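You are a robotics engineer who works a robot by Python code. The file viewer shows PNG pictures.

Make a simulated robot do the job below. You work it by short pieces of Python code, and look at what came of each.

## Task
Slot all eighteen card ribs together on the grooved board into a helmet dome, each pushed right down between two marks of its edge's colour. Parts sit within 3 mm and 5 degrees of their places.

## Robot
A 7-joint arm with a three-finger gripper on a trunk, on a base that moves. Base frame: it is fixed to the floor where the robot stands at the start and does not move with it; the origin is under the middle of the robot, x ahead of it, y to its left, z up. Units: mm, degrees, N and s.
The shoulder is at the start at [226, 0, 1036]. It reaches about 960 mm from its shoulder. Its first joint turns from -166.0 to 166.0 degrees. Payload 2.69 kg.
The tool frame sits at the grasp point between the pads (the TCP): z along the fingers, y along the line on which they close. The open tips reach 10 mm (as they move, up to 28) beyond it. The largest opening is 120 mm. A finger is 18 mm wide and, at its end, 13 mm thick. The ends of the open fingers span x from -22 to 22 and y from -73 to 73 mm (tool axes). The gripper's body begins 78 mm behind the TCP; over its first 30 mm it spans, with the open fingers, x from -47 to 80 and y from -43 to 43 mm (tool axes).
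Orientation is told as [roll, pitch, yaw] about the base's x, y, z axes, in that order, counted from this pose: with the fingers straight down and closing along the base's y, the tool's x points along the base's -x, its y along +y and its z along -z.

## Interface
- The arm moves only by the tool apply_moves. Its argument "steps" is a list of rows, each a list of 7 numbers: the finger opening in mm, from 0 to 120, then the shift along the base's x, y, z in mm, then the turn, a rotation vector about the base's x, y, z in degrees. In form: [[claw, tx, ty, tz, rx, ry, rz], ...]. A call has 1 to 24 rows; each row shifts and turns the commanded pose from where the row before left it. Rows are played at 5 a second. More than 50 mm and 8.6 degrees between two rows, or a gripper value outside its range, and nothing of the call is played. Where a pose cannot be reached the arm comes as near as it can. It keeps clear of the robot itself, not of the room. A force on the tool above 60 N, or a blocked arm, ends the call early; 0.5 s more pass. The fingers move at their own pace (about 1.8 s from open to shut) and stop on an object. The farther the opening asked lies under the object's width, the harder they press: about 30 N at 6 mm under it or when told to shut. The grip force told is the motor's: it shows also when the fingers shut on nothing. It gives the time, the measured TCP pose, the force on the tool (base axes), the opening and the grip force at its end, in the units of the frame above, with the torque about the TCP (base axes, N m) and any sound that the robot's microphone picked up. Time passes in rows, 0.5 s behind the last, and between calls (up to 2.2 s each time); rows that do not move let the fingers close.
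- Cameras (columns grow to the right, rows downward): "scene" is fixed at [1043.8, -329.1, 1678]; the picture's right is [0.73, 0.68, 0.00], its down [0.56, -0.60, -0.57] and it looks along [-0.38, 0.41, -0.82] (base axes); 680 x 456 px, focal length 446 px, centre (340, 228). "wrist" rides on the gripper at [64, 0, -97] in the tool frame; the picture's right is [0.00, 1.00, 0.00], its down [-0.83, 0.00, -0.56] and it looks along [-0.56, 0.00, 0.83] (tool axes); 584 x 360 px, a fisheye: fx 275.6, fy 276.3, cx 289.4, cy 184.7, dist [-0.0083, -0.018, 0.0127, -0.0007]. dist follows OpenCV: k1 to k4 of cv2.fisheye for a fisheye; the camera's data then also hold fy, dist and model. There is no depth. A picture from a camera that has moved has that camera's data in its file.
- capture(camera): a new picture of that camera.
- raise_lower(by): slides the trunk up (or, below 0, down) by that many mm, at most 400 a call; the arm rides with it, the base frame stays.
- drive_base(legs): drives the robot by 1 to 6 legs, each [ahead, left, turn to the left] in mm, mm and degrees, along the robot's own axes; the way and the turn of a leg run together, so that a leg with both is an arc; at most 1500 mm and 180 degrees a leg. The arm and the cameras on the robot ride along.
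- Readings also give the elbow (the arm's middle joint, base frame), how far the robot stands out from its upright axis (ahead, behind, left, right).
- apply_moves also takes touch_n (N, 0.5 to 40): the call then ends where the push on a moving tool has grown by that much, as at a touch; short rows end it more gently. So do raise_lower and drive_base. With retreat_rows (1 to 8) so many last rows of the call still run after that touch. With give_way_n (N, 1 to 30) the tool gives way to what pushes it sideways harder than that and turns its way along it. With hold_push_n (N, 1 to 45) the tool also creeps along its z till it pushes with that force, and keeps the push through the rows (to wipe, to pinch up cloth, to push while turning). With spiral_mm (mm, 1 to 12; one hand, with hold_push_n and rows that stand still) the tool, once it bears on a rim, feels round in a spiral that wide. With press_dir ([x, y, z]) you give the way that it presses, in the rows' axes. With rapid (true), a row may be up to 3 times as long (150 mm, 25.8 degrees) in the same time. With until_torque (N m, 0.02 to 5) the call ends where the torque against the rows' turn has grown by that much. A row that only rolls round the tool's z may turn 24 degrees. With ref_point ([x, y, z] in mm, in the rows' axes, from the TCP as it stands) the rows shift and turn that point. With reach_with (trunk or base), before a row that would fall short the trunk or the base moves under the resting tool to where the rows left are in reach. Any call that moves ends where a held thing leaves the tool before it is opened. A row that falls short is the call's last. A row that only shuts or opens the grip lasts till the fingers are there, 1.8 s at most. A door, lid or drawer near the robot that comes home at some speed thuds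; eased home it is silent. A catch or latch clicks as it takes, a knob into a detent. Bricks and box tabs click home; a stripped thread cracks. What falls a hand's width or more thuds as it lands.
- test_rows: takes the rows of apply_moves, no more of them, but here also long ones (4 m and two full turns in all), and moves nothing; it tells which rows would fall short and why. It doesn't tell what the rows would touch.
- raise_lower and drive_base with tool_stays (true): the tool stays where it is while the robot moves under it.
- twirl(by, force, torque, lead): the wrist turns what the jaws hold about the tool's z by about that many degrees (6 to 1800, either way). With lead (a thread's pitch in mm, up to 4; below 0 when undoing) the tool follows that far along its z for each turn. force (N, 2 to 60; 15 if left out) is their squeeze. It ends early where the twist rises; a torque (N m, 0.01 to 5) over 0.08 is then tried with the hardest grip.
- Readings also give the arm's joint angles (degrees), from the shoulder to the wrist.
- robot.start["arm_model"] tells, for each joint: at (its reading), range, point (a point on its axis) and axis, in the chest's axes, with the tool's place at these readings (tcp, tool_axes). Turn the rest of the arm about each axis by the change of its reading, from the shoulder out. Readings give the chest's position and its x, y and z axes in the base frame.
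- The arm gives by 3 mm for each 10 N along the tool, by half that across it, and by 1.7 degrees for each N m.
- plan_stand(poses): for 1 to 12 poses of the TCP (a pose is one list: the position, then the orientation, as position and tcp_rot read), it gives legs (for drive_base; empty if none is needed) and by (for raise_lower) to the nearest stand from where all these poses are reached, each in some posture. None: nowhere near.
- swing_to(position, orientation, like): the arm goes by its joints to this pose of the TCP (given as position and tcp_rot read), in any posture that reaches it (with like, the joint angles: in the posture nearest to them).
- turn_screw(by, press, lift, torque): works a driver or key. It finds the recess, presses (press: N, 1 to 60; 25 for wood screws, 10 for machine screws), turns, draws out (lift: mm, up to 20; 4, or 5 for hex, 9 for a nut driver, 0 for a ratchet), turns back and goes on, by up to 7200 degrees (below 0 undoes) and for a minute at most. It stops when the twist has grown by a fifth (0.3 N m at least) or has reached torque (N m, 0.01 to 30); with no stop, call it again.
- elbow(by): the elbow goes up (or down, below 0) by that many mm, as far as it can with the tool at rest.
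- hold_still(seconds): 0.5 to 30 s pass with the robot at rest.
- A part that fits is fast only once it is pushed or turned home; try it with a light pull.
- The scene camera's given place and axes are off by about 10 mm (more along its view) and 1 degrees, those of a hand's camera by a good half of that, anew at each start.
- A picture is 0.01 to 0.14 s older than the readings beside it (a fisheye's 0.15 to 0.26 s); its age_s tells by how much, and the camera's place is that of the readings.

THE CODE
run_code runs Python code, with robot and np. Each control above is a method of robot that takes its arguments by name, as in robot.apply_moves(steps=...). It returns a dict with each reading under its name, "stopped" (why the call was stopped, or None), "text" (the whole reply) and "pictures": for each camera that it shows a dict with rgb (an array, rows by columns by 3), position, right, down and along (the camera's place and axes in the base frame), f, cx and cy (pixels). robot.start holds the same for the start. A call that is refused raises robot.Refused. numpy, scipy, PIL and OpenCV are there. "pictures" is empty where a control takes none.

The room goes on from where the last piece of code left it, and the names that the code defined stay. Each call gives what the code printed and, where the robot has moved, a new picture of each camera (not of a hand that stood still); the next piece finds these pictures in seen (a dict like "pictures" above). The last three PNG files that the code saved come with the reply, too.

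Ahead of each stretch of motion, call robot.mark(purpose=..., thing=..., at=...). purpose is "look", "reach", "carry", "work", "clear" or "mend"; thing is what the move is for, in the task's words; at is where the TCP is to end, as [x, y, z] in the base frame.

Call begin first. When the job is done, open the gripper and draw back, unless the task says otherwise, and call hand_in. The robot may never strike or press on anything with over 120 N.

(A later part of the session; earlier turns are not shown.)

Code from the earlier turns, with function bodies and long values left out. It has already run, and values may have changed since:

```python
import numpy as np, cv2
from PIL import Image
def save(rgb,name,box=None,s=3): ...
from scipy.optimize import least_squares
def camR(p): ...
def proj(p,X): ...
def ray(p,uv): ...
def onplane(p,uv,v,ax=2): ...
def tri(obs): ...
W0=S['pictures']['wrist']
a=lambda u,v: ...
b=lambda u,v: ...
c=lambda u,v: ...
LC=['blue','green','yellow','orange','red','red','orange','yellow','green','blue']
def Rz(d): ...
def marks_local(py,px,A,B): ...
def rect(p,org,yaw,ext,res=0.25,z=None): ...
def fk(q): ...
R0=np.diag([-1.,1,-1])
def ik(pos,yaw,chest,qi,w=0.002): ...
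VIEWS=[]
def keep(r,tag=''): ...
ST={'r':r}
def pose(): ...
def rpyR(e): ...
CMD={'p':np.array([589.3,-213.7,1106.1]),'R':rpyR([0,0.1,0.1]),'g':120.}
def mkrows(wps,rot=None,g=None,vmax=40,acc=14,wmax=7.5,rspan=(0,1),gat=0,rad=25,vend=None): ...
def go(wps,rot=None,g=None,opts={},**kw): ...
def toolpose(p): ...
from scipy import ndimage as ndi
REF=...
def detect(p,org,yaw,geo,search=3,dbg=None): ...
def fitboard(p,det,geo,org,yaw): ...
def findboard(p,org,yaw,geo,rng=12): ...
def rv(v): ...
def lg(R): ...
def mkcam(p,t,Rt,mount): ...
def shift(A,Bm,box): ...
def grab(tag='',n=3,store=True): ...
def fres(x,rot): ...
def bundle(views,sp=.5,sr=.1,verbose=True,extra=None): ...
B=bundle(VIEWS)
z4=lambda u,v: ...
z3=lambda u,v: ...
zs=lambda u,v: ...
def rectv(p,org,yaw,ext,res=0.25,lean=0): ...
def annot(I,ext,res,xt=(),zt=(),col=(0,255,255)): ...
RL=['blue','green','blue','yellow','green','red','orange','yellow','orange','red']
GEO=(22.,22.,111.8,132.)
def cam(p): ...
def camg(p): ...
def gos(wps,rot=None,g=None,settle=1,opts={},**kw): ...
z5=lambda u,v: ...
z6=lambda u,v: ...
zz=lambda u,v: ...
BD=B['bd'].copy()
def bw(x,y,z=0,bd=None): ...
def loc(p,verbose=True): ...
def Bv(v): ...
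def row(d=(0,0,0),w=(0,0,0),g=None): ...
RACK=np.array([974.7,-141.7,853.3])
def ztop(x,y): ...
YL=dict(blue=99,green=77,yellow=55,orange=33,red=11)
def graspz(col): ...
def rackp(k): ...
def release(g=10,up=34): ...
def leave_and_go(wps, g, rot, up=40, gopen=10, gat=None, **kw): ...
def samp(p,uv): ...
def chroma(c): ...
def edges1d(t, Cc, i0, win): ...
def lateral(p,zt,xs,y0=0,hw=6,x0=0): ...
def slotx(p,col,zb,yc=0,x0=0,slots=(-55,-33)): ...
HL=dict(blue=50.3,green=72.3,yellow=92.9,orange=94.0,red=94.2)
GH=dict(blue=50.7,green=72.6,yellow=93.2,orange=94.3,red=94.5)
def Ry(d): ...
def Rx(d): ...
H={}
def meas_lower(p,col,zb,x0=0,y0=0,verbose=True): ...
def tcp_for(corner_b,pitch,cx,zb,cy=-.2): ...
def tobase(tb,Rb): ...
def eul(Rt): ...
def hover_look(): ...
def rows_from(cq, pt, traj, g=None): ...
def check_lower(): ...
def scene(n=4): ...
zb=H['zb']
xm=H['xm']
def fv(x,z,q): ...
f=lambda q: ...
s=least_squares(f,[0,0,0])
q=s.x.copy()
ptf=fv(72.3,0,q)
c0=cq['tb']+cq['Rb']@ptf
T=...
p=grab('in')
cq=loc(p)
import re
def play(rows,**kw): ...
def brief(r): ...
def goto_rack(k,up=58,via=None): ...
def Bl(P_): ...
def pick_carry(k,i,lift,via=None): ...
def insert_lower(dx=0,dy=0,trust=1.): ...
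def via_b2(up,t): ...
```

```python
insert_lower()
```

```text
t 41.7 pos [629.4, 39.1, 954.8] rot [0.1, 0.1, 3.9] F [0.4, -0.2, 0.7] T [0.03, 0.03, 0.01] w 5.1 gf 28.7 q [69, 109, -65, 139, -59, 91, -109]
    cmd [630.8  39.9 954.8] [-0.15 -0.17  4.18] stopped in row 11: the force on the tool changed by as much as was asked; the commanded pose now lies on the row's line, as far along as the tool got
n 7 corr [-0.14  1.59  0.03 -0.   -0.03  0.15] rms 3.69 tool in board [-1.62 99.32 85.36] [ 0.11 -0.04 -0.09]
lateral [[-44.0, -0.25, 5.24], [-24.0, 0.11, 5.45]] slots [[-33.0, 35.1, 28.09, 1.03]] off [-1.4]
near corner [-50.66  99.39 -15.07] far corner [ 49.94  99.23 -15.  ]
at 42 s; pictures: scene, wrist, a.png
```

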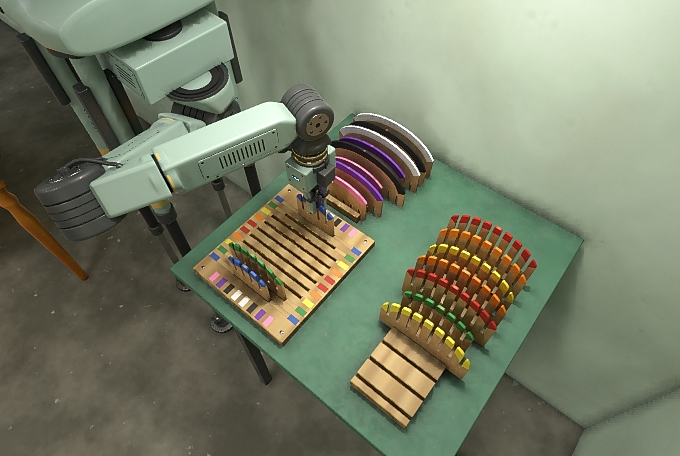

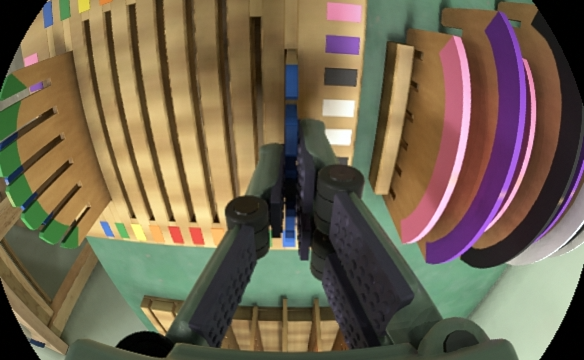

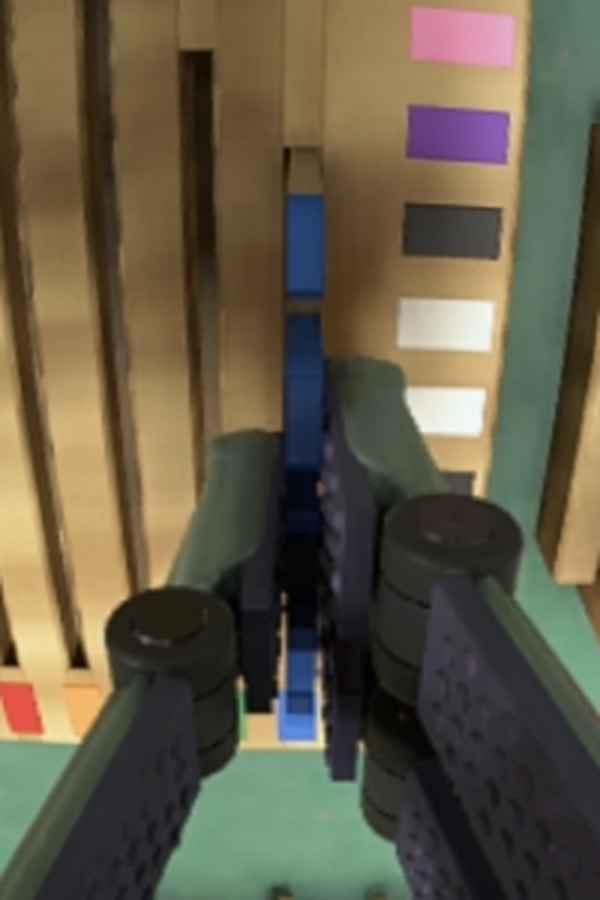

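```python
M,names=marks_local(*GEO)
for p in VIEWS[-2:]:
    cq=loc(p,False); print([(names[k][:3],(proj(cq,bw(*M[k]))[0]-v).round(2).tolist()) for k,v in p['det'].items()])
p=VIEWS[-1]; cq=loc(p,False); Image.fromarray(rect(cq,BD[:3],BD[3],(-125,135,-20,150),.25)).save('a.png')
```

```text
[(('L', 1, 0), [0.05, -0.04]), (('L', 1, 1), [-0.04, -0.19]), (('L', 1, 2), [0.0, 0.23]), (('L', 1, 4), [0.25, 0.22]), (('L', 1, 5), [0.42, 0.22]), (('U', -1, 0), [0.02, -0.22]), (('U', 1, 1), [0.67, -0.17]), (('U', 1, 3), [-0.95, -0.35]), (('U', 1, 4), [-2.0, 0.36])]
[(('L', 1, 0), [0.02, -0.02]), (('L', 1, 1), [-0.04, 0.1]), (('L', 1, 2), [0.02, -0.35]), (('L', 1, 4), [0.05, 0.19]), (('L', 1, 5), [0.16, 0.18]), (('U', 1, 1), [0.35, -0.04]), (('U', 1, 3), [-2.69, -0.09])]
at 42 s; pictures: a.png
```

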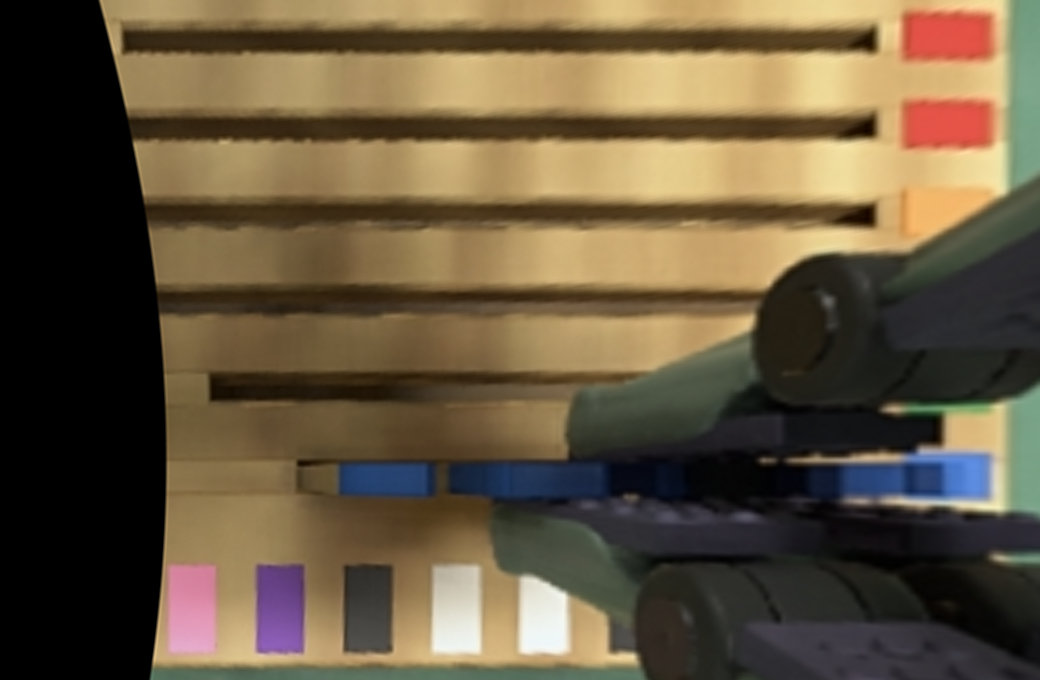

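```python
def detect(p,org,yaw,geo,search=3):
    M,names=marks_local(*geo); out={}; Hh,Ww=p['rgb'].shape[:2]; res=.2
    for k,(m,nm) in enumerate(zip(M,names)):
        hx,hy=(11,6) if nm[0]=='L' else (6,11)
        cen=m[:2].copy(); ok=True
        for it,mg in enumerate((search+.6,2.0)):
            ex=(cen[0]-hx-mg,cen[0]+hx+mg+1e-6,cen[1]-hy-mg,cen[1]+hy+mg+1e-6)
            if it==1:
                cor=proj(p,np.array([[cen[0]+i*(hx+1),cen[1]+j*(hy+1),0] for i in(-1,1) for j in(-1,1)])@Rz(yaw).T+org)
                if cor.min()<0 or cor[:,0].max()>Ww-1 or cor[:,1].max()>Hh-1: ok=False;break
            I=rect(p,org,yaw,ex,res).astype(float); h,w=I.shape[:2]
            fg=np.median(I[h//2-10:h//2+10,w//2-10:w//2+10].reshape(-1,3),0); rf=np.array(REF[nm[3]],float)
            if np.linalg.norm(fg/(np.linalg.norm(fg)+1e-6)-rf/np.linalg.norm(rf))>0.2 or not .4<np.linalg.norm(fg)/np.linalg.norm(rf)<1.9: ok=False;break
            E=[]
            for ax,half,oth,o0 in((1,hx,hy,ex[0]),(0,hy,hx,ex[2])):
                J=I if ax==1 else I.transpose(1,0,2); c_=J.shape[0]//2; k_=int((oth-(3.2 if it==0 else 1.8))/res)
                pr=J[c_-k_:c_+k_+1].mean(0); g=np.linalg.norm(ndi.gaussian_filter1d(pr,1.5,axis=0,order=1),axis=1); n=int(2*mg/res)+1; e=[]
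                for lo in(0,len(g)-n):
                    seg=g[lo:lo+n]; j=np.argmax(seg)
                    if seg[j]<2.0 or j in(0,n-1): ok=False;break
                    a_,b_=j,j
                    while a_>0 and seg[a_-1]>seg[j]*.5:a_-=1
                    while b_<n-1 and seg[b_+1]>seg[j]*.5:b_+=1
                    wv=seg[a_:b_+1]-seg[j]*.5; e.append(o0+res*(lo+(np.arange(a_,b_+1)*wv).sum()/wv.sum()))
                if not ok: break
                if abs(e[1]-e[0]-2*half)>(1.2 if it==0 else .7): ok=False;break
                E.append((e[0]+e[1])/2)
            if not ok: break
            cen=np.array(E)
        if ok: out[k]=proj(p,np.r_[cen,0]@Rz(yaw).T+org)[0]
    return out
for p in VIEWS:
    if p['tag'] in('start','afterdrive','board1','mid1'):
        cc=cam(p); o,y_,e=fitboard(cc,p['det'],GEO,BD[:3],BD[3]); p['det']=detect(cc,o,y_,GEO); print(p['tag'],len(p['det']),fitboard(cc,p['det'],GEO,o,y_))
    elif p['tag'].startswith(('over','in')): print(p['tag'],end=' '); loc(p)
B2=bundle([p for p in VIEWS if len(p['det'])>4])
```

```text
start 5 (array([637.2 , -59.3 , 869.28]), np.float64(4.020682708203368), np.float64(0.13327582644217045))
afterdrive 10 (array([638.85, -60.45, 869.19]), np.float64(4.119041424629329), np.float64(0.16240916700621974))
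board1 14 (array([637.8 , -55.95, 868.61]), np.float64(4.1978786918590325), np.float64(0.22582148270744126))
mid1 10 (array([637.98, -59.67, 870.67]), np.float64(4.049650580166876), np.float64(0.10848141982893038))
over_g0 n 7 corr [ 0.22  0.75 -0.68  0.    0.02 -0.  ] rms 0.69 tool in board [  1.22 -97.83 110.15] [0.14 0.06 0.17]
in_g0 n 6 corr [-0.22  1.46 -0.23  0.05 -0.    0.1 ] rms 0.43 tool in board [  2.15 -98.55 100.47] [ 0.03 -0.04  0.27]
over n 6 corr [ 0.81  1.89  0.12 -0.01  0.    0.04] rms 0.22 tool in board [ -5.26 -77.53 122.97] [-0.1  -1.94  0.  ]
in n 7 corr [ 0.79  1.08 -0.51  0.06 -0.04 -0.02] rms 0.58 tool in board [  0.67 -75.62 112.24] [-0.24  0.12 -0.15]
in n 6 corr [-0.2   1.08 -0.84  0.03  0.01  0.03] rms 0.3 tool in board [ -1.75 -76.96 101.02] [ 0.16 -1.94 -0.07]
over n 7 corr [-0.07  1.01 -0.55 -0.01 -0.03  0.15] rms 0.51 tool in board [ -6.93  99.64 108.04] [ 0.08 -4.28 -0.02]
in n 4 corr [-0.02  1.44  0.03  0.   -0.01  0.17] rms 0.17 tool in board [-1.52 99.16 85.36] [ 0.11 -0.02 -0.08]
board [638.12 -59.48 869.77   4.06] [0.49 0.28 0.89 0.07] 
geo [ 22.01  21.99 111.87 132.04] [0.04 0.05 0.21 0.24] 
mount [ 2.21 -1.12  1.56  0.06  0.07 -0.58] [0.4  0.2  0.74 0.06 0.1  0.06] 
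given [-0.19 -1.08  0.56  0.01 -0.01 -0.24] 
scene [11.63 -7.08  4.66 -0.13 -0.16  0.19] rms 0.6749377603955398 [ 9.95 17.99 24.85  0.13  8.99 12.89]
[[ 0.2  -0.26 -0.01 -0.03 -0.15 -0.  ]
 [-1.23  0.59  0.19  0.05 -0.08 -0.04]
 [ 0.84 -3.37  1.41 -0.1   0.3  -0.12]
 [ 0.37 -0.   -0.88  0.02  0.09  0.02]
 [-0.11 -0.43 -0.98 -0.    0.08 -0.06]
 [-0.75  0.45  0.42  0.03  0.01  0.03]
 [ 0.34  1.23  0.56  0.03 -0.07 -0.  ]
 [ 0.73 -0.81 -0.09  0.03 -0.06 -0.07]
 [-0.2   0.26 -0.99  0.03  0.01 -0.  ]
 [-0.12 -0.08  0.55 -0.04 -0.04  0.13]]
at 42 s; pictures: none, as the robot has not moved
```

```python
import inspect
def detect(p,org,yaw,geo,search=2.5,why=None):
    M,names=marks_local(*geo); out={}; Hh,Ww=p['rgb'].shape[:2]; res=.2
    for k,(m,nm) in enumerate(zip(M,names)):
        hx,hy=(11,6) if nm[0]=='L' else (6,11)
        cen=m[:2].copy(); bad=None
        for it,mg in enumerate((search,1.8)):
            ex=(cen[0]-hx-mg-1,cen[0]+hx+mg+1+1e-6,cen[1]-hy-mg-1,cen[1]+hy+mg+1+1e-6)
            cor=proj(p,np.array([[cen[0]+i*(hx+.8),cen[1]+j*(hy+.8),0] for i in(-1,1) for j in(-1,1)])@Rz(yaw).T+org)
            if cor.min()<0 or cor[:,0].max()>Ww-1 or cor[:,1].max()>Hh-1: bad='out';break
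            I=rect(p,org,yaw,ex,res).astype(float); h,w=I.shape[:2]
            fg=np.median(I[h//2-10:h//2+10,w//2-10:w//2+10].reshape(-1,3),0); rf=np.array(REF[nm[3]],float)
            if np.linalg.norm(fg/(np.linalg.norm(fg)+1e-6)-rf/np.linalg.norm(rf))>0.22 or not .35<np.linalg.norm(fg)/np.linalg.norm(rf)<2: bad='col';break
            E=[]
            for ax,half,oth,o0 in((1,hx,hy,ex[0]),(0,hy,hx,ex[2])):
                J=I if ax==1 else I.transpose(1,0,2); c_=J.shape[0]//2; k_=int((oth-(2.8 if it==0 else 1.8))/res)
                pr=J[c_-k_:c_+k_+1].mean(0); gv=ndi.gaussian_filter1d(pr,2,axis=0,order=1); e=[]
                for sg in(-1,1):
                    ic=int(round((mg+1+half+sg*half)/res)); n=int(mg/res)
                    bg=pr[np.clip(ic+sg*(n+2),0,len(pr)-1)]
                    if bg[0]<bg[2]+12: bad='bg';break
                    dv=(bg-fg)/(np.linalg.norm(bg-fg)+1e-6)*sg; seg=gv[ic-n:ic+n+1]@dv; j=np.argmax(seg)
                    if seg[j]<1.0 or j in(0,2*n): bad='weak';break
                    a_,b_=j,j
                    while a_>0 and seg[a_-1]>seg[j]*.5:a_-=1
                    while b_<2*n and seg[b_+1]>seg[j]*.5:b_+=1
                    wv=seg[a_:b_+1]-seg[j]*.5; e.append(o0+res*(ic-n+(np.arange(a_,b_+1)*wv).sum()/wv.sum()))
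                if bad: break
                if abs(e[1]-e[0]-2*half)>(1.4 if it==0 else 1.0): bad='size%.1f'%(e[1]-e[0]);break
                E.append((e[0]+e[1])/2)
            if bad: break
            cen=np.array(E)
        if not bad: out[k]=proj(p,np.r_[cen,0]@Rz(yaw).T+org)[0]
        elif why is not None and bad!='out': why.append((nm[:3],bad))
    return out
GEO=(22.,22.,111.9,132.); MT=B2['mt'].copy(); B['gv']=B2['gv']; BD=B2['bd'].copy(); BD[2]=869.5; CT=mkcam(W0,np.zeros(3),np.eye(3),MT); SC=B2['scene']
for p in VIEWS:
    if p['tag'].startswith(('over','in')):
        print(p['tag'],end=' '); cq=loc(p); wy=[]; detect(cq,BD[:3],BD[3],GEO,why=wy); print('     ',[w for w in wy if w[1]!='col'])
```

```text
over_g0 n 10 corr [-0.15 -0.31 -0.67 -0.03 -0.03 -0.03] rms 0.6 tool in board [  1.16 -97.89 110.01] [0.1  0.03 0.19]
      [(('L', 1, 0), 'bg'), (('L', 1, 6), 'weak'), (('L', 1, 7), 'weak'), (('U', -1, 6), 'bg'), (('U', 1, 0), 'weak'), (('U', 1, 1), 'weak'), (('U', 1, 3), 'weak'), (('U', 1, 4), 'size23.5'), (('U', 1, 6), 'size24.1'), (('U', 1, 7), 'size23.3')]
in_g0 n 9 corr [-0.48  0.39 -0.1   0.05 -0.01  0.01] rms 0.45 tool in board [  2.2  -98.63 100.45] [ 0.03 -0.01  0.22]
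      [(('L', 1, 0), 'bg'), (('L', 1, 6), 'weak'), (('L', 1, 7), 'weak'), (('U', -1, 5), 'bg'), (('U', -1, 6), 'bg'), (('U', 1, 0), 'weak'), (('U', 1, 1), 'weak'), (('U', 1, 3), 'weak'), (('U', 1, 4), 'size23.3'), (('U', 1, 6), 'weak'), (('U', 1, 7), 'size23.3')]
over n 12 corr [ 0.42  0.84  0.15 -0.03 -0.07 -0.02] rms 0.32 tool in board [ -5.36 -77.59 122.85] [-0.14 -1.99 -0.  ]
      [(('L', 1, 5), 'weak'), (('L', 1, 6), 'weak'), (('L', 1, 7), 'weak'), (('L', 1, 8), 'size23.0'), (('U', -1, 7), 'weak'), (('U', 1, 0), 'weak'), (('U', 1, 1), 'weak'), (('U', 1, 3), 'weak'), (('U', 1, 4), 'size23.5'), (('U', 1, 7), 'size23.6')]
in n 9 corr [ 0.33  0.04 -0.59  0.   -0.16 -0.06] rms 0.6 tool in board [  0.5  -75.65 112.  ] [-0.31  0.03 -0.14]
      [(('L', 1, 1), 'bg'), (('L', 1, 6), 'weak'), (('L', 1, 7), 'weak'), (('U', -1, 4), 'bg'), (('U', -1, 5), 'bg'), (('U', -1, 7), 'weak'), (('U', 1, 0), 'weak'), (('U', 1, 1), 'weak'), (('U', 1, 3), 'weak'), (('U', 1, 4), 'weak'), (('U', 1, 6), 'size24.0'), (('U', 1, 7), 'size23.5')]
in n 9 corr [-0.59  0.02 -0.87 -0.01 -0.07 -0.03] rms 0.32 tool in board [ -1.83 -77.02 100.83] [ 0.1  -1.99 -0.07]
      [(('L', 1, 1), 'bg'), (('L', 1, 6), 'weak'), (('L', 1, 7), 'weak'), (('U', -1, 4), 'bg'), (('U', -1, 6), 'size23.9'), (('U', -1, 7), 'weak'), (('U', 1, 0), 'weak'), (('U', 1, 1), 'weak'), (('U', 1, 3), 'weak'), (('U', 1, 4), 'weak'), (('U', 1, 7), 'size23.3')]
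over n 10 corr [-0.49  0.01 -0.58 -0.02 -0.19  0.08] rms 0.74 tool in board [ -7.21  99.65 107.85] [ 0.06 -4.41 -0.04]
      [(('L', 1, 3), 'size25.1'), (('L', 1, 6), 'weak'), (('U', 1, 5), 'bg')]
in n 6 corr [-0.16  0.5   0.22 -0.04 -0.02  0.14] rms 0.19 tool in board [-1.51 99.2  85.4 ] [ 0.07  0.   -0.05]
      [(('L', 1, 2), 'weak'), (('L', 1, 3), 'weak'), (('L', 1, 6), 'weak'), (('L', 1, 9), 'bg'), (('U', -1, 0), 'weak'), (('U', 1, 0), 'weak'), (('U', 1, 3), 'weak'), (('U', 1, 4), 'bg'), (('U', 1, 5), 'weak')]
at 42 s; pictures: none, as the robot has not moved
```

```python
goto_rack(3,up=75)
```

```text
t 44.9 pos [964.0, -23.0, 980.2] rot [0.0, 0.2, 4.0] F [-0.3, -0.1, 0.2] T [0.02, -0.02, -0.03] w 20.1 gf 0.0 q [38, 106, -84, 68, -77, 101, -152]
    cmd [966.2 -22.  979.1] [0.   0.1  4.15] 
lateral [[-64.0, 0.77, 5.39], [-44.0, 0.53, 4.19], [-24.0, 0.51, 4.3]] slots [[-55.0, 58.25, 49.18, 0.67], [-33.0, 36.65, 24.71, 0.98]] off [-1.28 -2.32]
(np.float64(-1.2847494383365046), np.float64(0.7682611975514031))
at 45 s; pictures: scene, wrist, a.png
```

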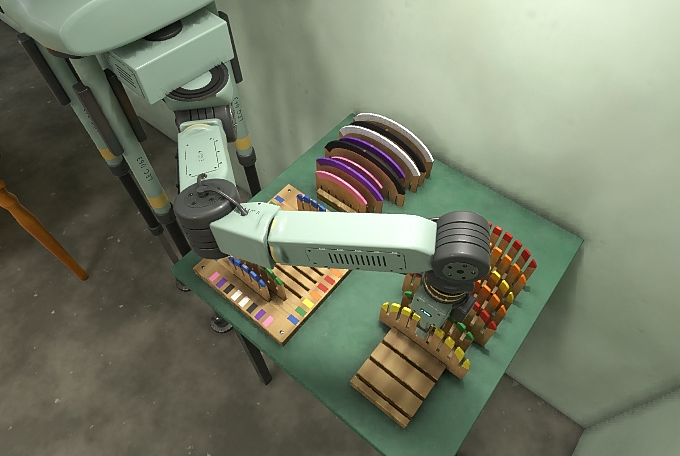

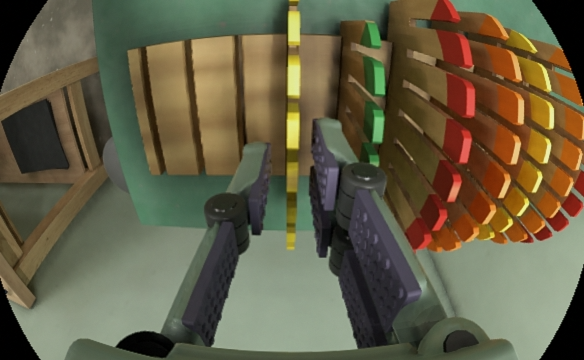

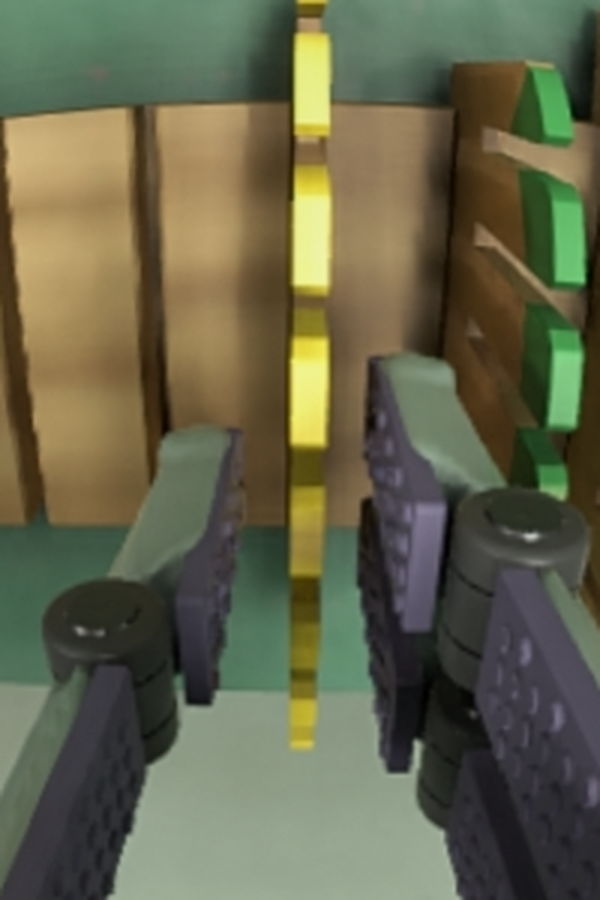

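```python
_old=meas_lower
def edge_at(p,x,z,yc,x0,rng=4,sg=1):
    xs=np.arange(-rng-2,rng+2.01,.05)
    uv=lambda dy:proj(CT,np.c_[x0-x-xs,np.full(len(xs),yc+dy),np.full(len(xs),z)])
    Cc=sum(samp(p,uv(dy)) for dy in(-1,0,1))/3; return xs,Cc
def meas_lower(p,col,zb,x0=0,y0=0,verbose=True):
    if col in('blue','green'): return _old(p,col,zb,x0,y0,verbose)
    L=lateral(p,lambda x:zb-ztop(x,YL[col]),[-66,-44,-24],y0,x0=x0); good=np.abs(L[:,2]-5.15)<1.1
    yc=np.median(L[good,1]) if good.any() else y0
    E=[]
    for x,sg in((-74.2,-1),(-57.8,1),(-35.8,1)):
        xs,Cc=edge_at(p,x,zb-ztop(x,YL[col])+3,yc,x0,3.5)
        sat=(Cc[:,0]-Cc[:,2])/(Cc[:,0]+Cc[:,2]+10); g=-sg*ndi.gaussian_filter1d(sat,5,order=1); j=40+np.argmax(g[40:-40]); E.append(x0-xs[j])
    if verbose: print('lateral',L.round(2).tolist(),'edges',np.round(E,2))
    return (E[0]+E[1])/2,yc
p=VIEWS[-1]; H['pre']=meas_lower(p,'yellow',ST['r']['position'][2]-RACK[2],0,0); print(H['pre'])
def via_lane(xl=200):
    def f(up,t):
        u=Bl(up); tl=Bl(t); z=max(u[2],tl[2]+22); return [bw(xl,tl[1],z),bw(tl[0],tl[1],z)]
    return f
if abs(H['pre'][0])<3: pick_carry(3,2,50,via_lane())
```

```text
lateral [[-66.0, 0.71, 5.51], [-44.0, 0.53, 4.19], [-24.0, 0.51, 4.3]] edges [ 2.95 -1.2  -0.6 ]
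(np.float64(0.8750000000000164), np.float64(0.5278656386725428))
t 46.1 pos [964.0, -23.0, 980.2] rot [0.0, 0.2, 4.0] F [-0.1, 0.16, 0.3] T [0.03, -0.01, 0.01] w 5.1 gf 28.7 q [38, 106, -84, 68, -77, 101, -152]
    cmd [966.2 -22.  979.1] [0.   0.1  4.15] 
t 49.1 pos [638.9, -114.6, 1009.3] rot [0.0, -2.0, 4.2] F [0.23, 0.49, -1.17] T [-0.01, 0.02, 0.02] w 5.1 gf 28.7 q [94, 106, -58, 131, -58, 100, -139]
    cmd [ 639.5 -114.3 1006.3] [ 0.   -2.47  4.06] 
n 5 corr [-0.22 -0.11 -1.62 -0.04 -0.1   0.01] rms 0.47 tool in board [ -3.95 -54.64 137.11] [ 0.02 -2.18  0.03]
lateral [[-66.0, -0.06, 5.7], [-44.0, -0.57, 4.22], [-24.0, -0.01, 5.61]] edges [ 2.53 -2.12 -2.47]
at grasp: (np.float64(0.20000000000003837), np.float64(-0.056824178130517655))
lateral [[-66.0, -0.78, 5.57], [-44.0, -0.09, 4.38], [-24.0, -0.29, 6.21]] edges [-2.62 -2.62 -1.22]
now -2.6249999999999516 -0.2866301773756921
near corner in board [-89.32 -54.85   6.86] target -93.2 -55.0
at 49 s; pictures: scene, wrist, a.png
```

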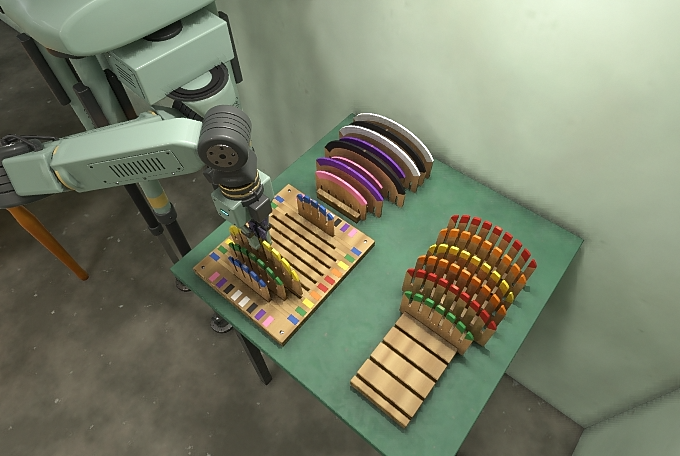

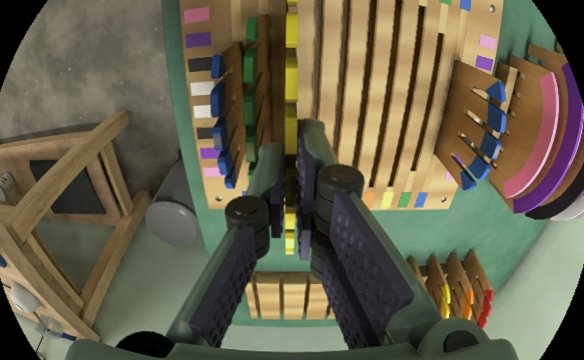

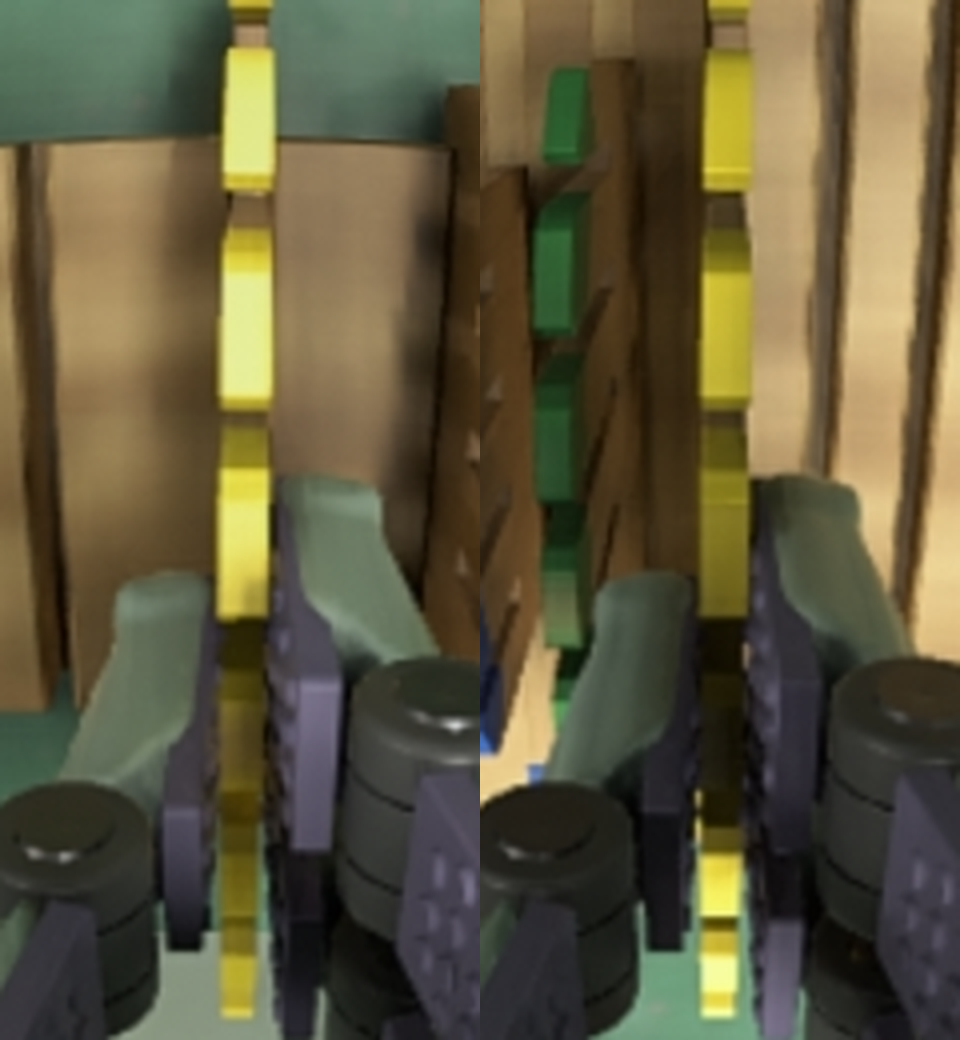

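```python
def meas_lower(p,col,zb,x0=0,y0=0,verbose=True):
    if col in('blue','green'): return _old(p,col,zb,x0,y0,verbose)
    L=lateral(p,lambda x:zb-ztop(x,YL[col]),[-66,-44,-24],y0,x0=x0); good=np.abs(L[:,2]-5.15)<1.1
    yc=np.median(L[good,1]) if good.any() else y0
    # tooth under the camera: look for both of its edges at once
    Gs=[]
    for x,sg in((-74.2,-1),(-57.8,1),(-35.8,1)):
        xs,Cc=edge_at(p,x,zb-ztop(x,YL[col])+3,yc,x0,4)
        f_=dict(yellow=(Cc[:,0]+Cc[:,1])/2-Cc[:,2],orange=Cc[:,0]-Cc[:,2],red=Cc[:,0]-Cc[:,1])[col]
        g=-sg*ndi.gaussian_filter1d(f_,6,order=1); Gs.append(g/np.abs(g).max())
    G=np.array(Gs); j=40+np.argmax(ndi.gaussian_filter1d(G.sum(0),8)[40:-40]); E=[x0-xs[j-20+np.argmax(g[j-20:j+21])] for g in G]
    if verbose: print('lateral',L.round(2).tolist(),'edges',np.round(E,2))
    return (E[0]+E[1])/2,yc
print(meas_lower(H['pg'],'yellow',H['zb'],0,0),meas_lower(VIEWS[-1],'yellow',H['zb'],0,0))
H['xm']=-2.4
insert_lower()
```

```text
lateral [[-66.0, 0.02, 5.66], [-44.0, -0.61, 4.08], [-24.0, 0.04, 5.57]] edges [-2.4  -2.   -1.75]
lateral [[-66.0, -0.8, 5.63], [-44.0, -0.1, 4.4], [-24.0, -0.31, 6.24]] edges [-2.95 -2.15 -1.55]
(np.float64(-2.199999999999971), np.float64(0.017765971503203914)) (np.float64(-2.5499999999999687), np.float64(-0.30749567558665114))
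t 51.9 pos [639.8, -114.5, 982.6] rot [0.1, 0.2, 4.0] F [0.2, 0.5, 0.9] T [-0.03, 0.08, 0.03] w 5.1 gf 28.2 q [93, 106, -63, 132, -60, 99, -139]
    cmd [ 641.  -114.4  982.7] [-0.02 -0.28  4.03] stopped in row 11: the force on the tool changed by as much as was asked; the commanded pose now lies on the row's line, as far along as the tool got
n 4 corr [ 0.38  0.31 -0.11  0.01 -0.01 -0.07] rms 0.24 tool in board [ -1.9  -54.81 112.88] [ 0.15  0.18 -0.12]
lateral [[-66.0, -0.47, 5.12], [-44.0, 0.04, 4.37], [-24.0, -0.07, 5.46]] edges [-2.9  -2.15 -1.5 ]
near corner [-92.67 -54.48 -13.74] far corner [ 93.13 -54.88 -14.32]
at 52 s; pictures: scene, wrist, a.png
```

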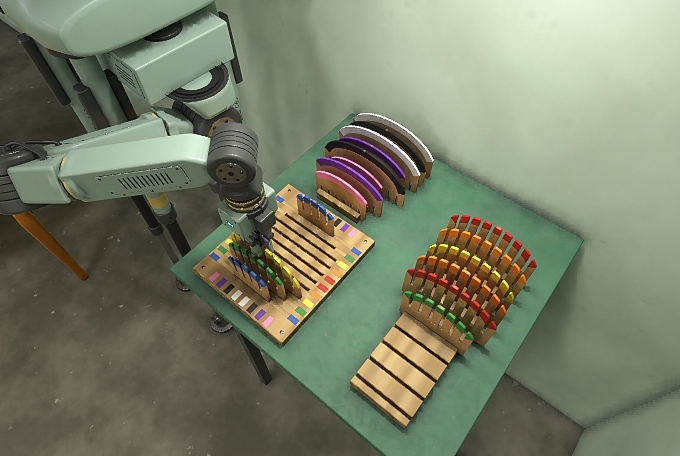

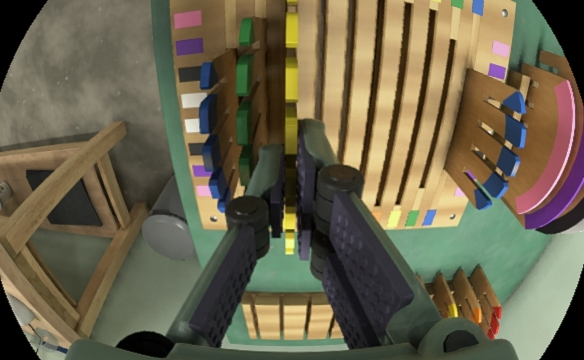

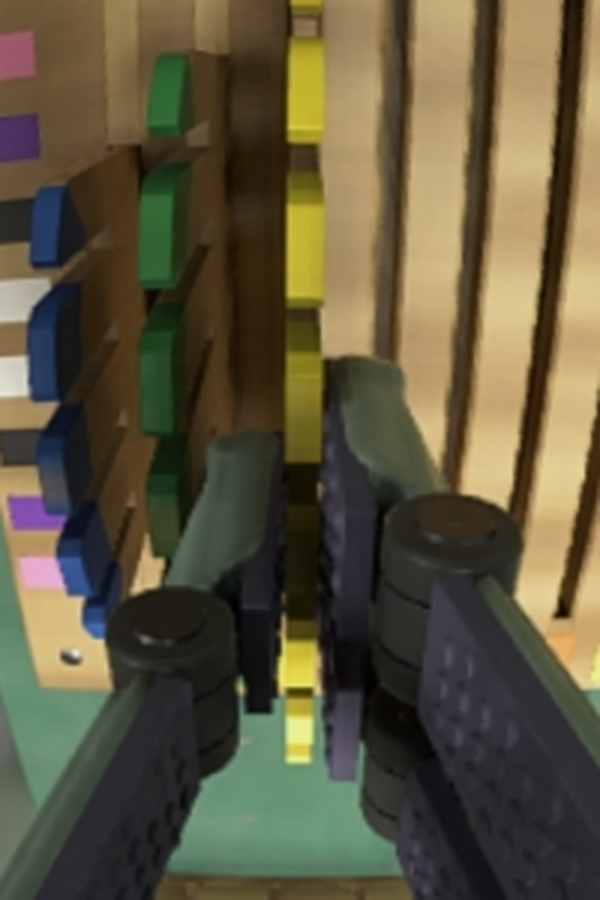

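```python
goto_rack(4,up=50)
if abs(H['pre'][0])<4 and abs(H['pre'][1])<3: pick_carry(4,8,50,via_lane(140))
```

```text
t 55.0 pos [963.0, 16.9, 969.3] rot [0.0, 0.3, 4.0] F [0.7, -0.3, -1.3] T [0.03, 0.02, -0.01] w 19.6 gf 0.0 q [35, 109, -90, 69, -72, 97, -148]
    cmd [963.4  17.9 969.8] [0.   0.1  4.15] 
lateral [[-64.0, 0.43, 5.41], [-44.0, 0.63, 4.96], [-24.0, 0.8, 5.06]] slots [[-55.0, 57.7, 51.36, 0.66], [-33.0, 36.95, 29.7, 0.53]] off [-0.47  0.32]
(np.float64(-0.4701441797767245), np.float64(0.6329071235877495))
t 56.2 pos [962.9, 16.9, 969.3] rot [0.0, 0.3, 4.0] F [0.05, -0.03, 0.04] T [0.01, 0.0, 0.01] w 5.2 gf 28.5 q [35, 109, -90, 69, -72, 97, -148]
    cmd [963.4  17.9 969.8] [0.   0.1  4.15] 
t 59.1 pos [626.9, 17.7, 994.8] rot [-0.2, -3.1, 4.2] F [0.24, -0.6, -0.39] T [-0.02, -0.01, -0.02] w 5.2 gf 29.1 q [75, 110, -57, 138, -55, 94, -113]
    cmd [627.9  17.2 995.3] [ 0.   -3.17  4.06] 
n 6 corr [-1.14 -1.1  -1.81  0.06 -0.13 -0.05] rms 0.52 tool in board [ -6.74  76.38 124.23] [-0.08 -3.2   0.09]
lateral [[-64.0, -0.36, 5.61], [-44.0, -0.37, 5.08], [-24.0, -0.16, 5.7]] slots [[-55.0, 57.18, 50.78, 0.63], [-33.0, 35.13, 27.9, 0.52]] off [-1.02 -1.49]
at grasp: (np.float64(-1.0203857759790154), np.float64(-0.3622741289373206))
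lateral [[-64.0, -0.39, 4.63], [-44.0, -0.36, 4.78], [-24.0, -0.04, 4.95]] slots [[-55.0, 56.93, 50.67, 0.67], [-33.0, 35.23, 27.73, 0.6]] off [-1.2  -1.52]
now -1.2011721362990286 -0.36130691114214386
near corner in board [-71.26  75.89   4.45] target -72.6 77.0
at 59 s; pictures: scene, wrist, a.png
```

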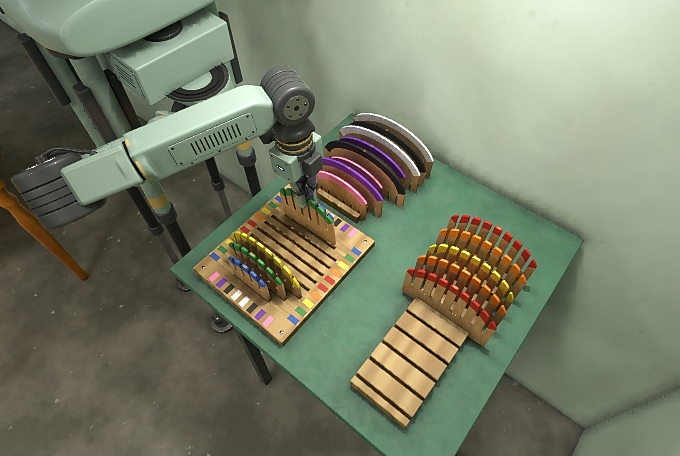

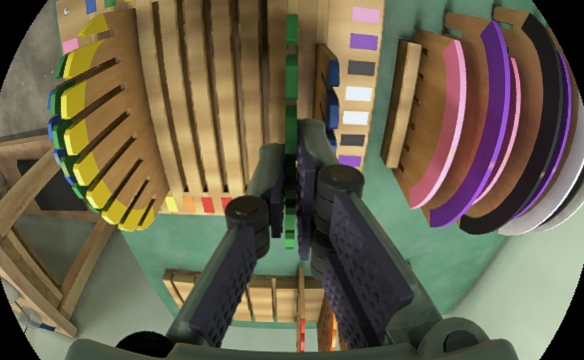

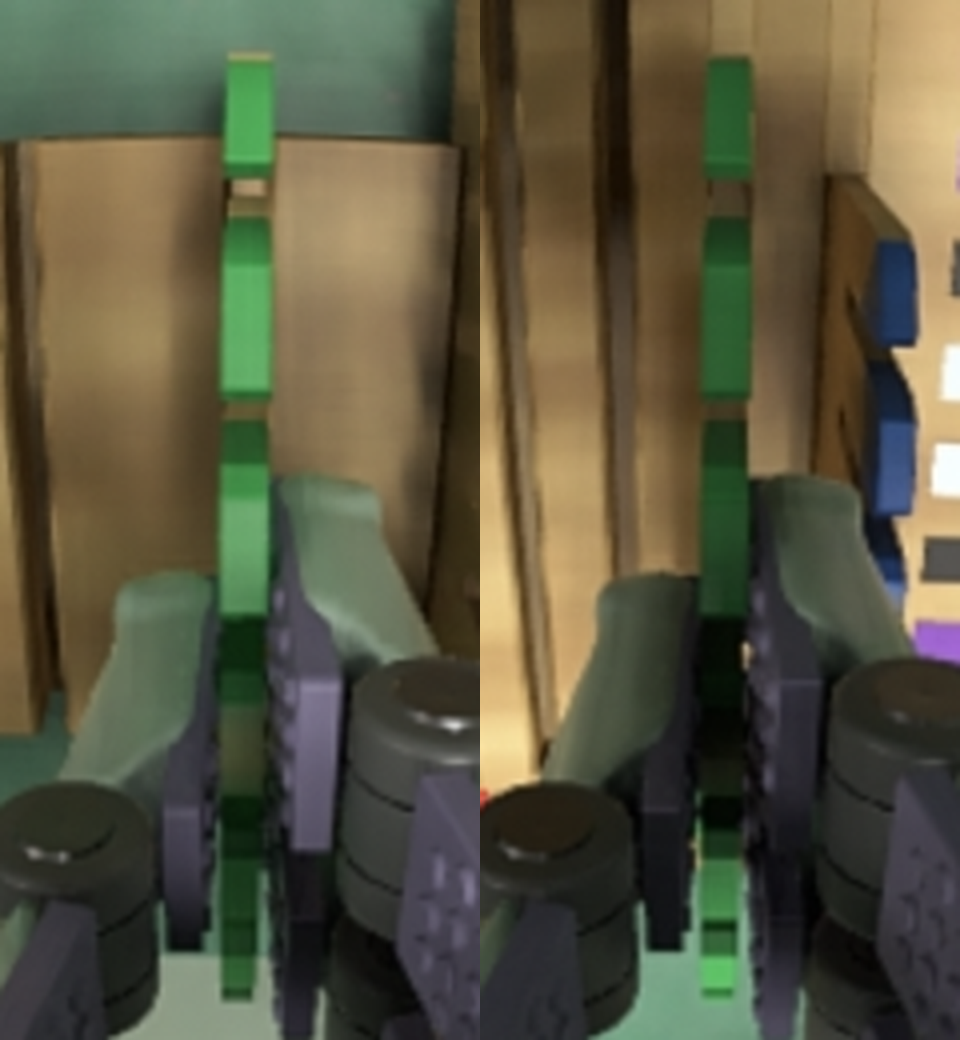

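```python
insert_lower()
```

```text
t 62.1 pos [631.5, 17.3, 971.0] rot [0.2, 0.2, 4.1] F [0.2, -0.1, 0.6] T [0.01, 0.02, -0.02] w 5.2 gf 28.6 q [73, 109, -62, 137, -57, 94, -114]
    cmd [633.3  18.4 971.1] [0.08 0.03 3.97] stopped in row 12: the force on the tool changed by as much as was asked; the commanded pose now lies on the row's line, as far along as the tool got
n 2 corr [-0.35  0.23  0.03  0.    0.    0.01] rms 0.14 tool in board [ -1.01  77.16 101.7 ] [0.25 0.17 0.05]
lateral [[-64.0, -0.46, 4.82], [-44.0, -0.19, 5.12], [-24.0, 0.08, 4.95]] slots [[-55.0, 57.0, 50.58, 0.69], [-33.0, 35.25, 27.69, 0.6]] off [-1.21 -1.53]
near corner [-72.45  77.42 -14.09] far corner [ 72.15  77.53 -14.52]
at 62 s; pictures: scene, wrist, a.png
```

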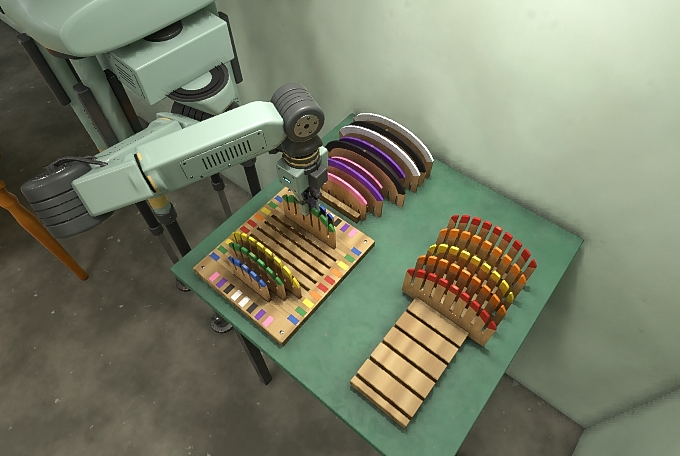

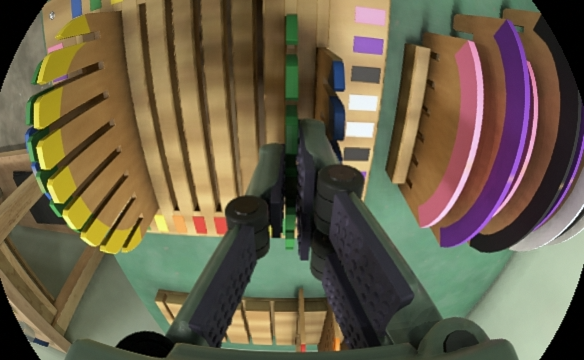

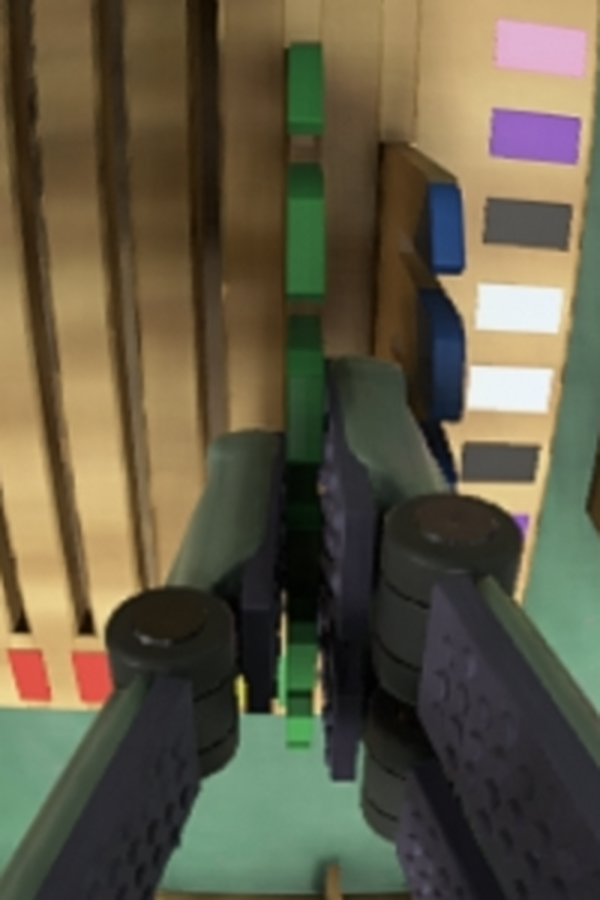

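```python
def detect(p,org,yaw,geo,search=2.5,why=None):
    M,names=marks_local(*geo); out={}; Hh,Ww=p['rgb'].shape[:2]; res=.2
    for k,(m,nm) in enumerate(zip(M,names)):
        hx,hy=(11,6) if nm[0]=='L' else (6,11)
        cen=m[:2].copy(); bad=None
        for it,mg in enumerate((search,1.6)):
            ex=(cen[0]-hx-mg-1,cen[0]+hx+mg+1+1e-6,cen[1]-hy-mg-1,cen[1]+hy+mg+1+1e-6)
            cor=proj(p,np.array([[cen[0]+i*(hx+.8),cen[1]+j*(hy+.8),0] for i in(-1,1) for j in(-1,1)])@Rz(yaw).T+org)
            if cor.min()<0 or cor[:,0].max()>Ww-1 or cor[:,1].max()>Hh-1: bad='out';break
            I=rect(p,org,yaw,ex,res).astype(float); h,w=I.shape[:2]
            fg=np.median(I[h//2-10:h//2+10,w//2-10:w//2+10].reshape(-1,3),0); rf=np.array(REF[nm[3]],float)
            if np.linalg.norm(fg/(np.linalg.norm(fg)+1e-6)-rf/np.linalg.norm(rf))>0.22 or not .35<np.linalg.norm(fg)/np.linalg.norm(rf)<2: bad='col';break
            E=[]
            for ax,half,oth,o0 in((1,hx,hy,ex[0]),(0,hy,hx,ex[2])):
                J=I if ax==1 else I.transpose(1,0,2); c_=J.shape[0]//2; k_=int((oth-(2.8 if it==0 else 1.8))/res)
                pr=J[c_-k_:c_+k_+1].mean(0); gv=ndi.gaussian_filter1d(pr,2,axis=0,order=1); e=[]
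                sides=(-1,1) if (half==6 or it==1) else (-nm[1],)
                for sg in sides:
                    ic=int(round((mg+1+half+sg*half)/res)); n=int(mg/res)
                    bg=pr[np.clip(ic+sg*(n+(2 if it==0 else 0)),0,len(pr)-1)]
                    if bg[0]<bg[2]+(12 if sg!=nm[1] or half==6 else -25): bad='bg';break
                    dv=(bg-fg)/(np.linalg.norm(bg-fg)+1e-6)*sg; seg=gv[ic-n:ic+n+1]@dv; j=np.argmax(seg)
                    if seg[j]<1.0 or j in(0,2*n): bad='weak';break
                    a_,b_=j,j
                    while a_>0 and seg[a_-1]>seg[j]*.5:a_-=1
                    while b_<2*n and seg[b_+1]>seg[j]*.5:b_+=1
                    wv=seg[a_:b_+1]-seg[j]*.5; e.append(o0+res*(ic-n+(np.arange(a_,b_+1)*wv).sum()/wv.sum()))
                if half==11 and (len(sides)==1 or bad or abs(e[1]-e[0]-22)>.8):
                    if len(sides)==1 and not bad: E.append(e[0]+nm[1]*11); continue
                    if it==1: bad=None; E.append(cen[1-ax]); continue
                if bad: break
                if abs(e[1]-e[0]-2*half)>(1.4 if it==0 else 1.0): bad='size%.1f'%(e[1]-e[0]);break
                E.append((e[0]+e[1])/2)
            if bad: break
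            cen=np.array(E)
        if not bad: out[k]=proj(p,np.r_[cen,0]@Rz(yaw).T+org)[0]
        elif why is not None and bad!='out': why.append((nm[:3],bad))
    return out
def loc(p,verbose=True):
    c0=camg(p); cq=c0; M,_=marks_local(*GEO); x=np.zeros(6)
    for it in range(2):
        det=detect(cq,BD[:3],BD[3],GEO); ks=list(det)
        if not ks: break
        X=M[ks]@Rz(BD[3]).T+BD[:3]; U=np.array([det[k] for k in ks])
        f=lambda x:np.r_[((proj(mkcam(p,c0['t']+x[:3],rv(x[3:])@c0['Rt'],MT),X)-U)/.2).ravel(),x[:3]/.9,x[3:]/.1]
        s=least_squares(f,np.zeros(6),loss='cauchy',f_scale=2); x=s.x
        cq=mkcam(p,c0['t']+x[:3],rv(x[3:])@c0['Rt'],MT)
    p['det']=det
    cq['tb']=Rz(BD[3]).T@(cq['t']-BD[:3]); cq['Rb']=Rz(BD[3]).T@cq['Rt']
    if verbose: print('n',len(ks),'corr',x,'rms',np.sqrt(np.mean(s.fun[:-6]**2)).round(2) if ks else None,'tool in board',cq['tb'],lg(cq['Rb']@R0))
    return cq
for p in VIEWS[-5:]:
    if p['tag'] in('over','in'): loc(p)
goto_rack(5,up=58)
if abs(H['pre'][0])<4 and abs(H['pre'][1])<3: pick_carry(5,4,50,via_lane(205))
```

```text
n 7 corr [-0.44 -0.21 -1.71 -0.03 -0.21  0.01] rms 0.78 tool in board [ -4.18 -54.72 137.01] [ 0.01 -2.29  0.03]
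n 6 corr [-0.26  0.01 -0.66  0.02 -0.32 -0.01] rms 0.55 tool in board [ -2.57 -55.07 112.33] [ 0.14 -0.13 -0.06]
n 10 corr [-1.04 -1.22 -1.8   0.08 -0.06 -0.04] rms 0.71 tool in board [ -6.65  76.25 124.24] [-0.06 -3.13  0.1 ]
n 7 corr [-0.24  0.32 -0.18 -0.   -0.02  0.13] rms 0.65 tool in board [ -0.89  77.25 101.48] [0.24 0.15 0.16]
t 65.3 pos [959.2, 55.6, 987.8] rot [0.0, 0.5, 4.1] F [0.2, 0.6, -0.2] T [-0.02, 0.03, 0.01] w 20.0 gf 0.1 q [30, 108, -86, 68, -74, 101, -144]
    cmd [960.6  57.8 987.4] [0.   0.1  4.15] 
lateral [[-66.0, 1.65, 5.41], [-44.0, 1.56, 5.34], [-24.0, 1.52, 5.2]] edges [-2.1  -1.35 -0.1 ]
(np.float64(-1.7249999999999726), np.float64(1.5575751532504654))
t 66.6 pos [959.7, 57.1, 987.0] rot [0.0, 0.5, 4.1] F [0.12, -0.07, -0.29] T [-0.03, -0.03, -0.02] w 5.4 gf 28.5 q [30, 108, -86, 68, -74, 101, -144]
    cmd [960.5  59.6 987.4] [0.   0.1  4.15] 
t 69.7 pos [632.8, -71.9, 1013.1] rot [0.0, -2.1, 4.1] F [-0.05, 0.21, -0.22] T [-0.05, 0.0, 0.0] w 5.4 gf 28.8 q [88, 106, -55, 133, -55, 100, -130]
    cmd [ 633.6  -70.6 1013.4] [-0.   -2.43  4.06] 
n 3 corr [-0.51  0.19 -2.6   0.    0.01 -0.08] rms 1.37 tool in board [ -6.44 -11.57 141.69] [-0.02 -2.09  0.  ]
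lateral [[-66.0, -0.42, 5.54], [-44.0, -0.36, 5.25], [-24.0, 0.05, 5.85]] edges [-1.82 -1.12 -0.17]
at grasp: (np.float64(-1.4749999999999521), np.float64(-0.3604774191468896))
lateral [[-66.0, -0.52, 5.07], [-44.0, -0.39, 4.88], [-24.0, 0.01, 5.19]] edges [-2.12 -1.22 -0.77]
now -1.6749999999999514 -0.3878684627397311
near corner in board [-94.01 -11.82   4.3 ] target -94.5 -11.0
at 70 s; pictures: scene, wrist, a.png
```

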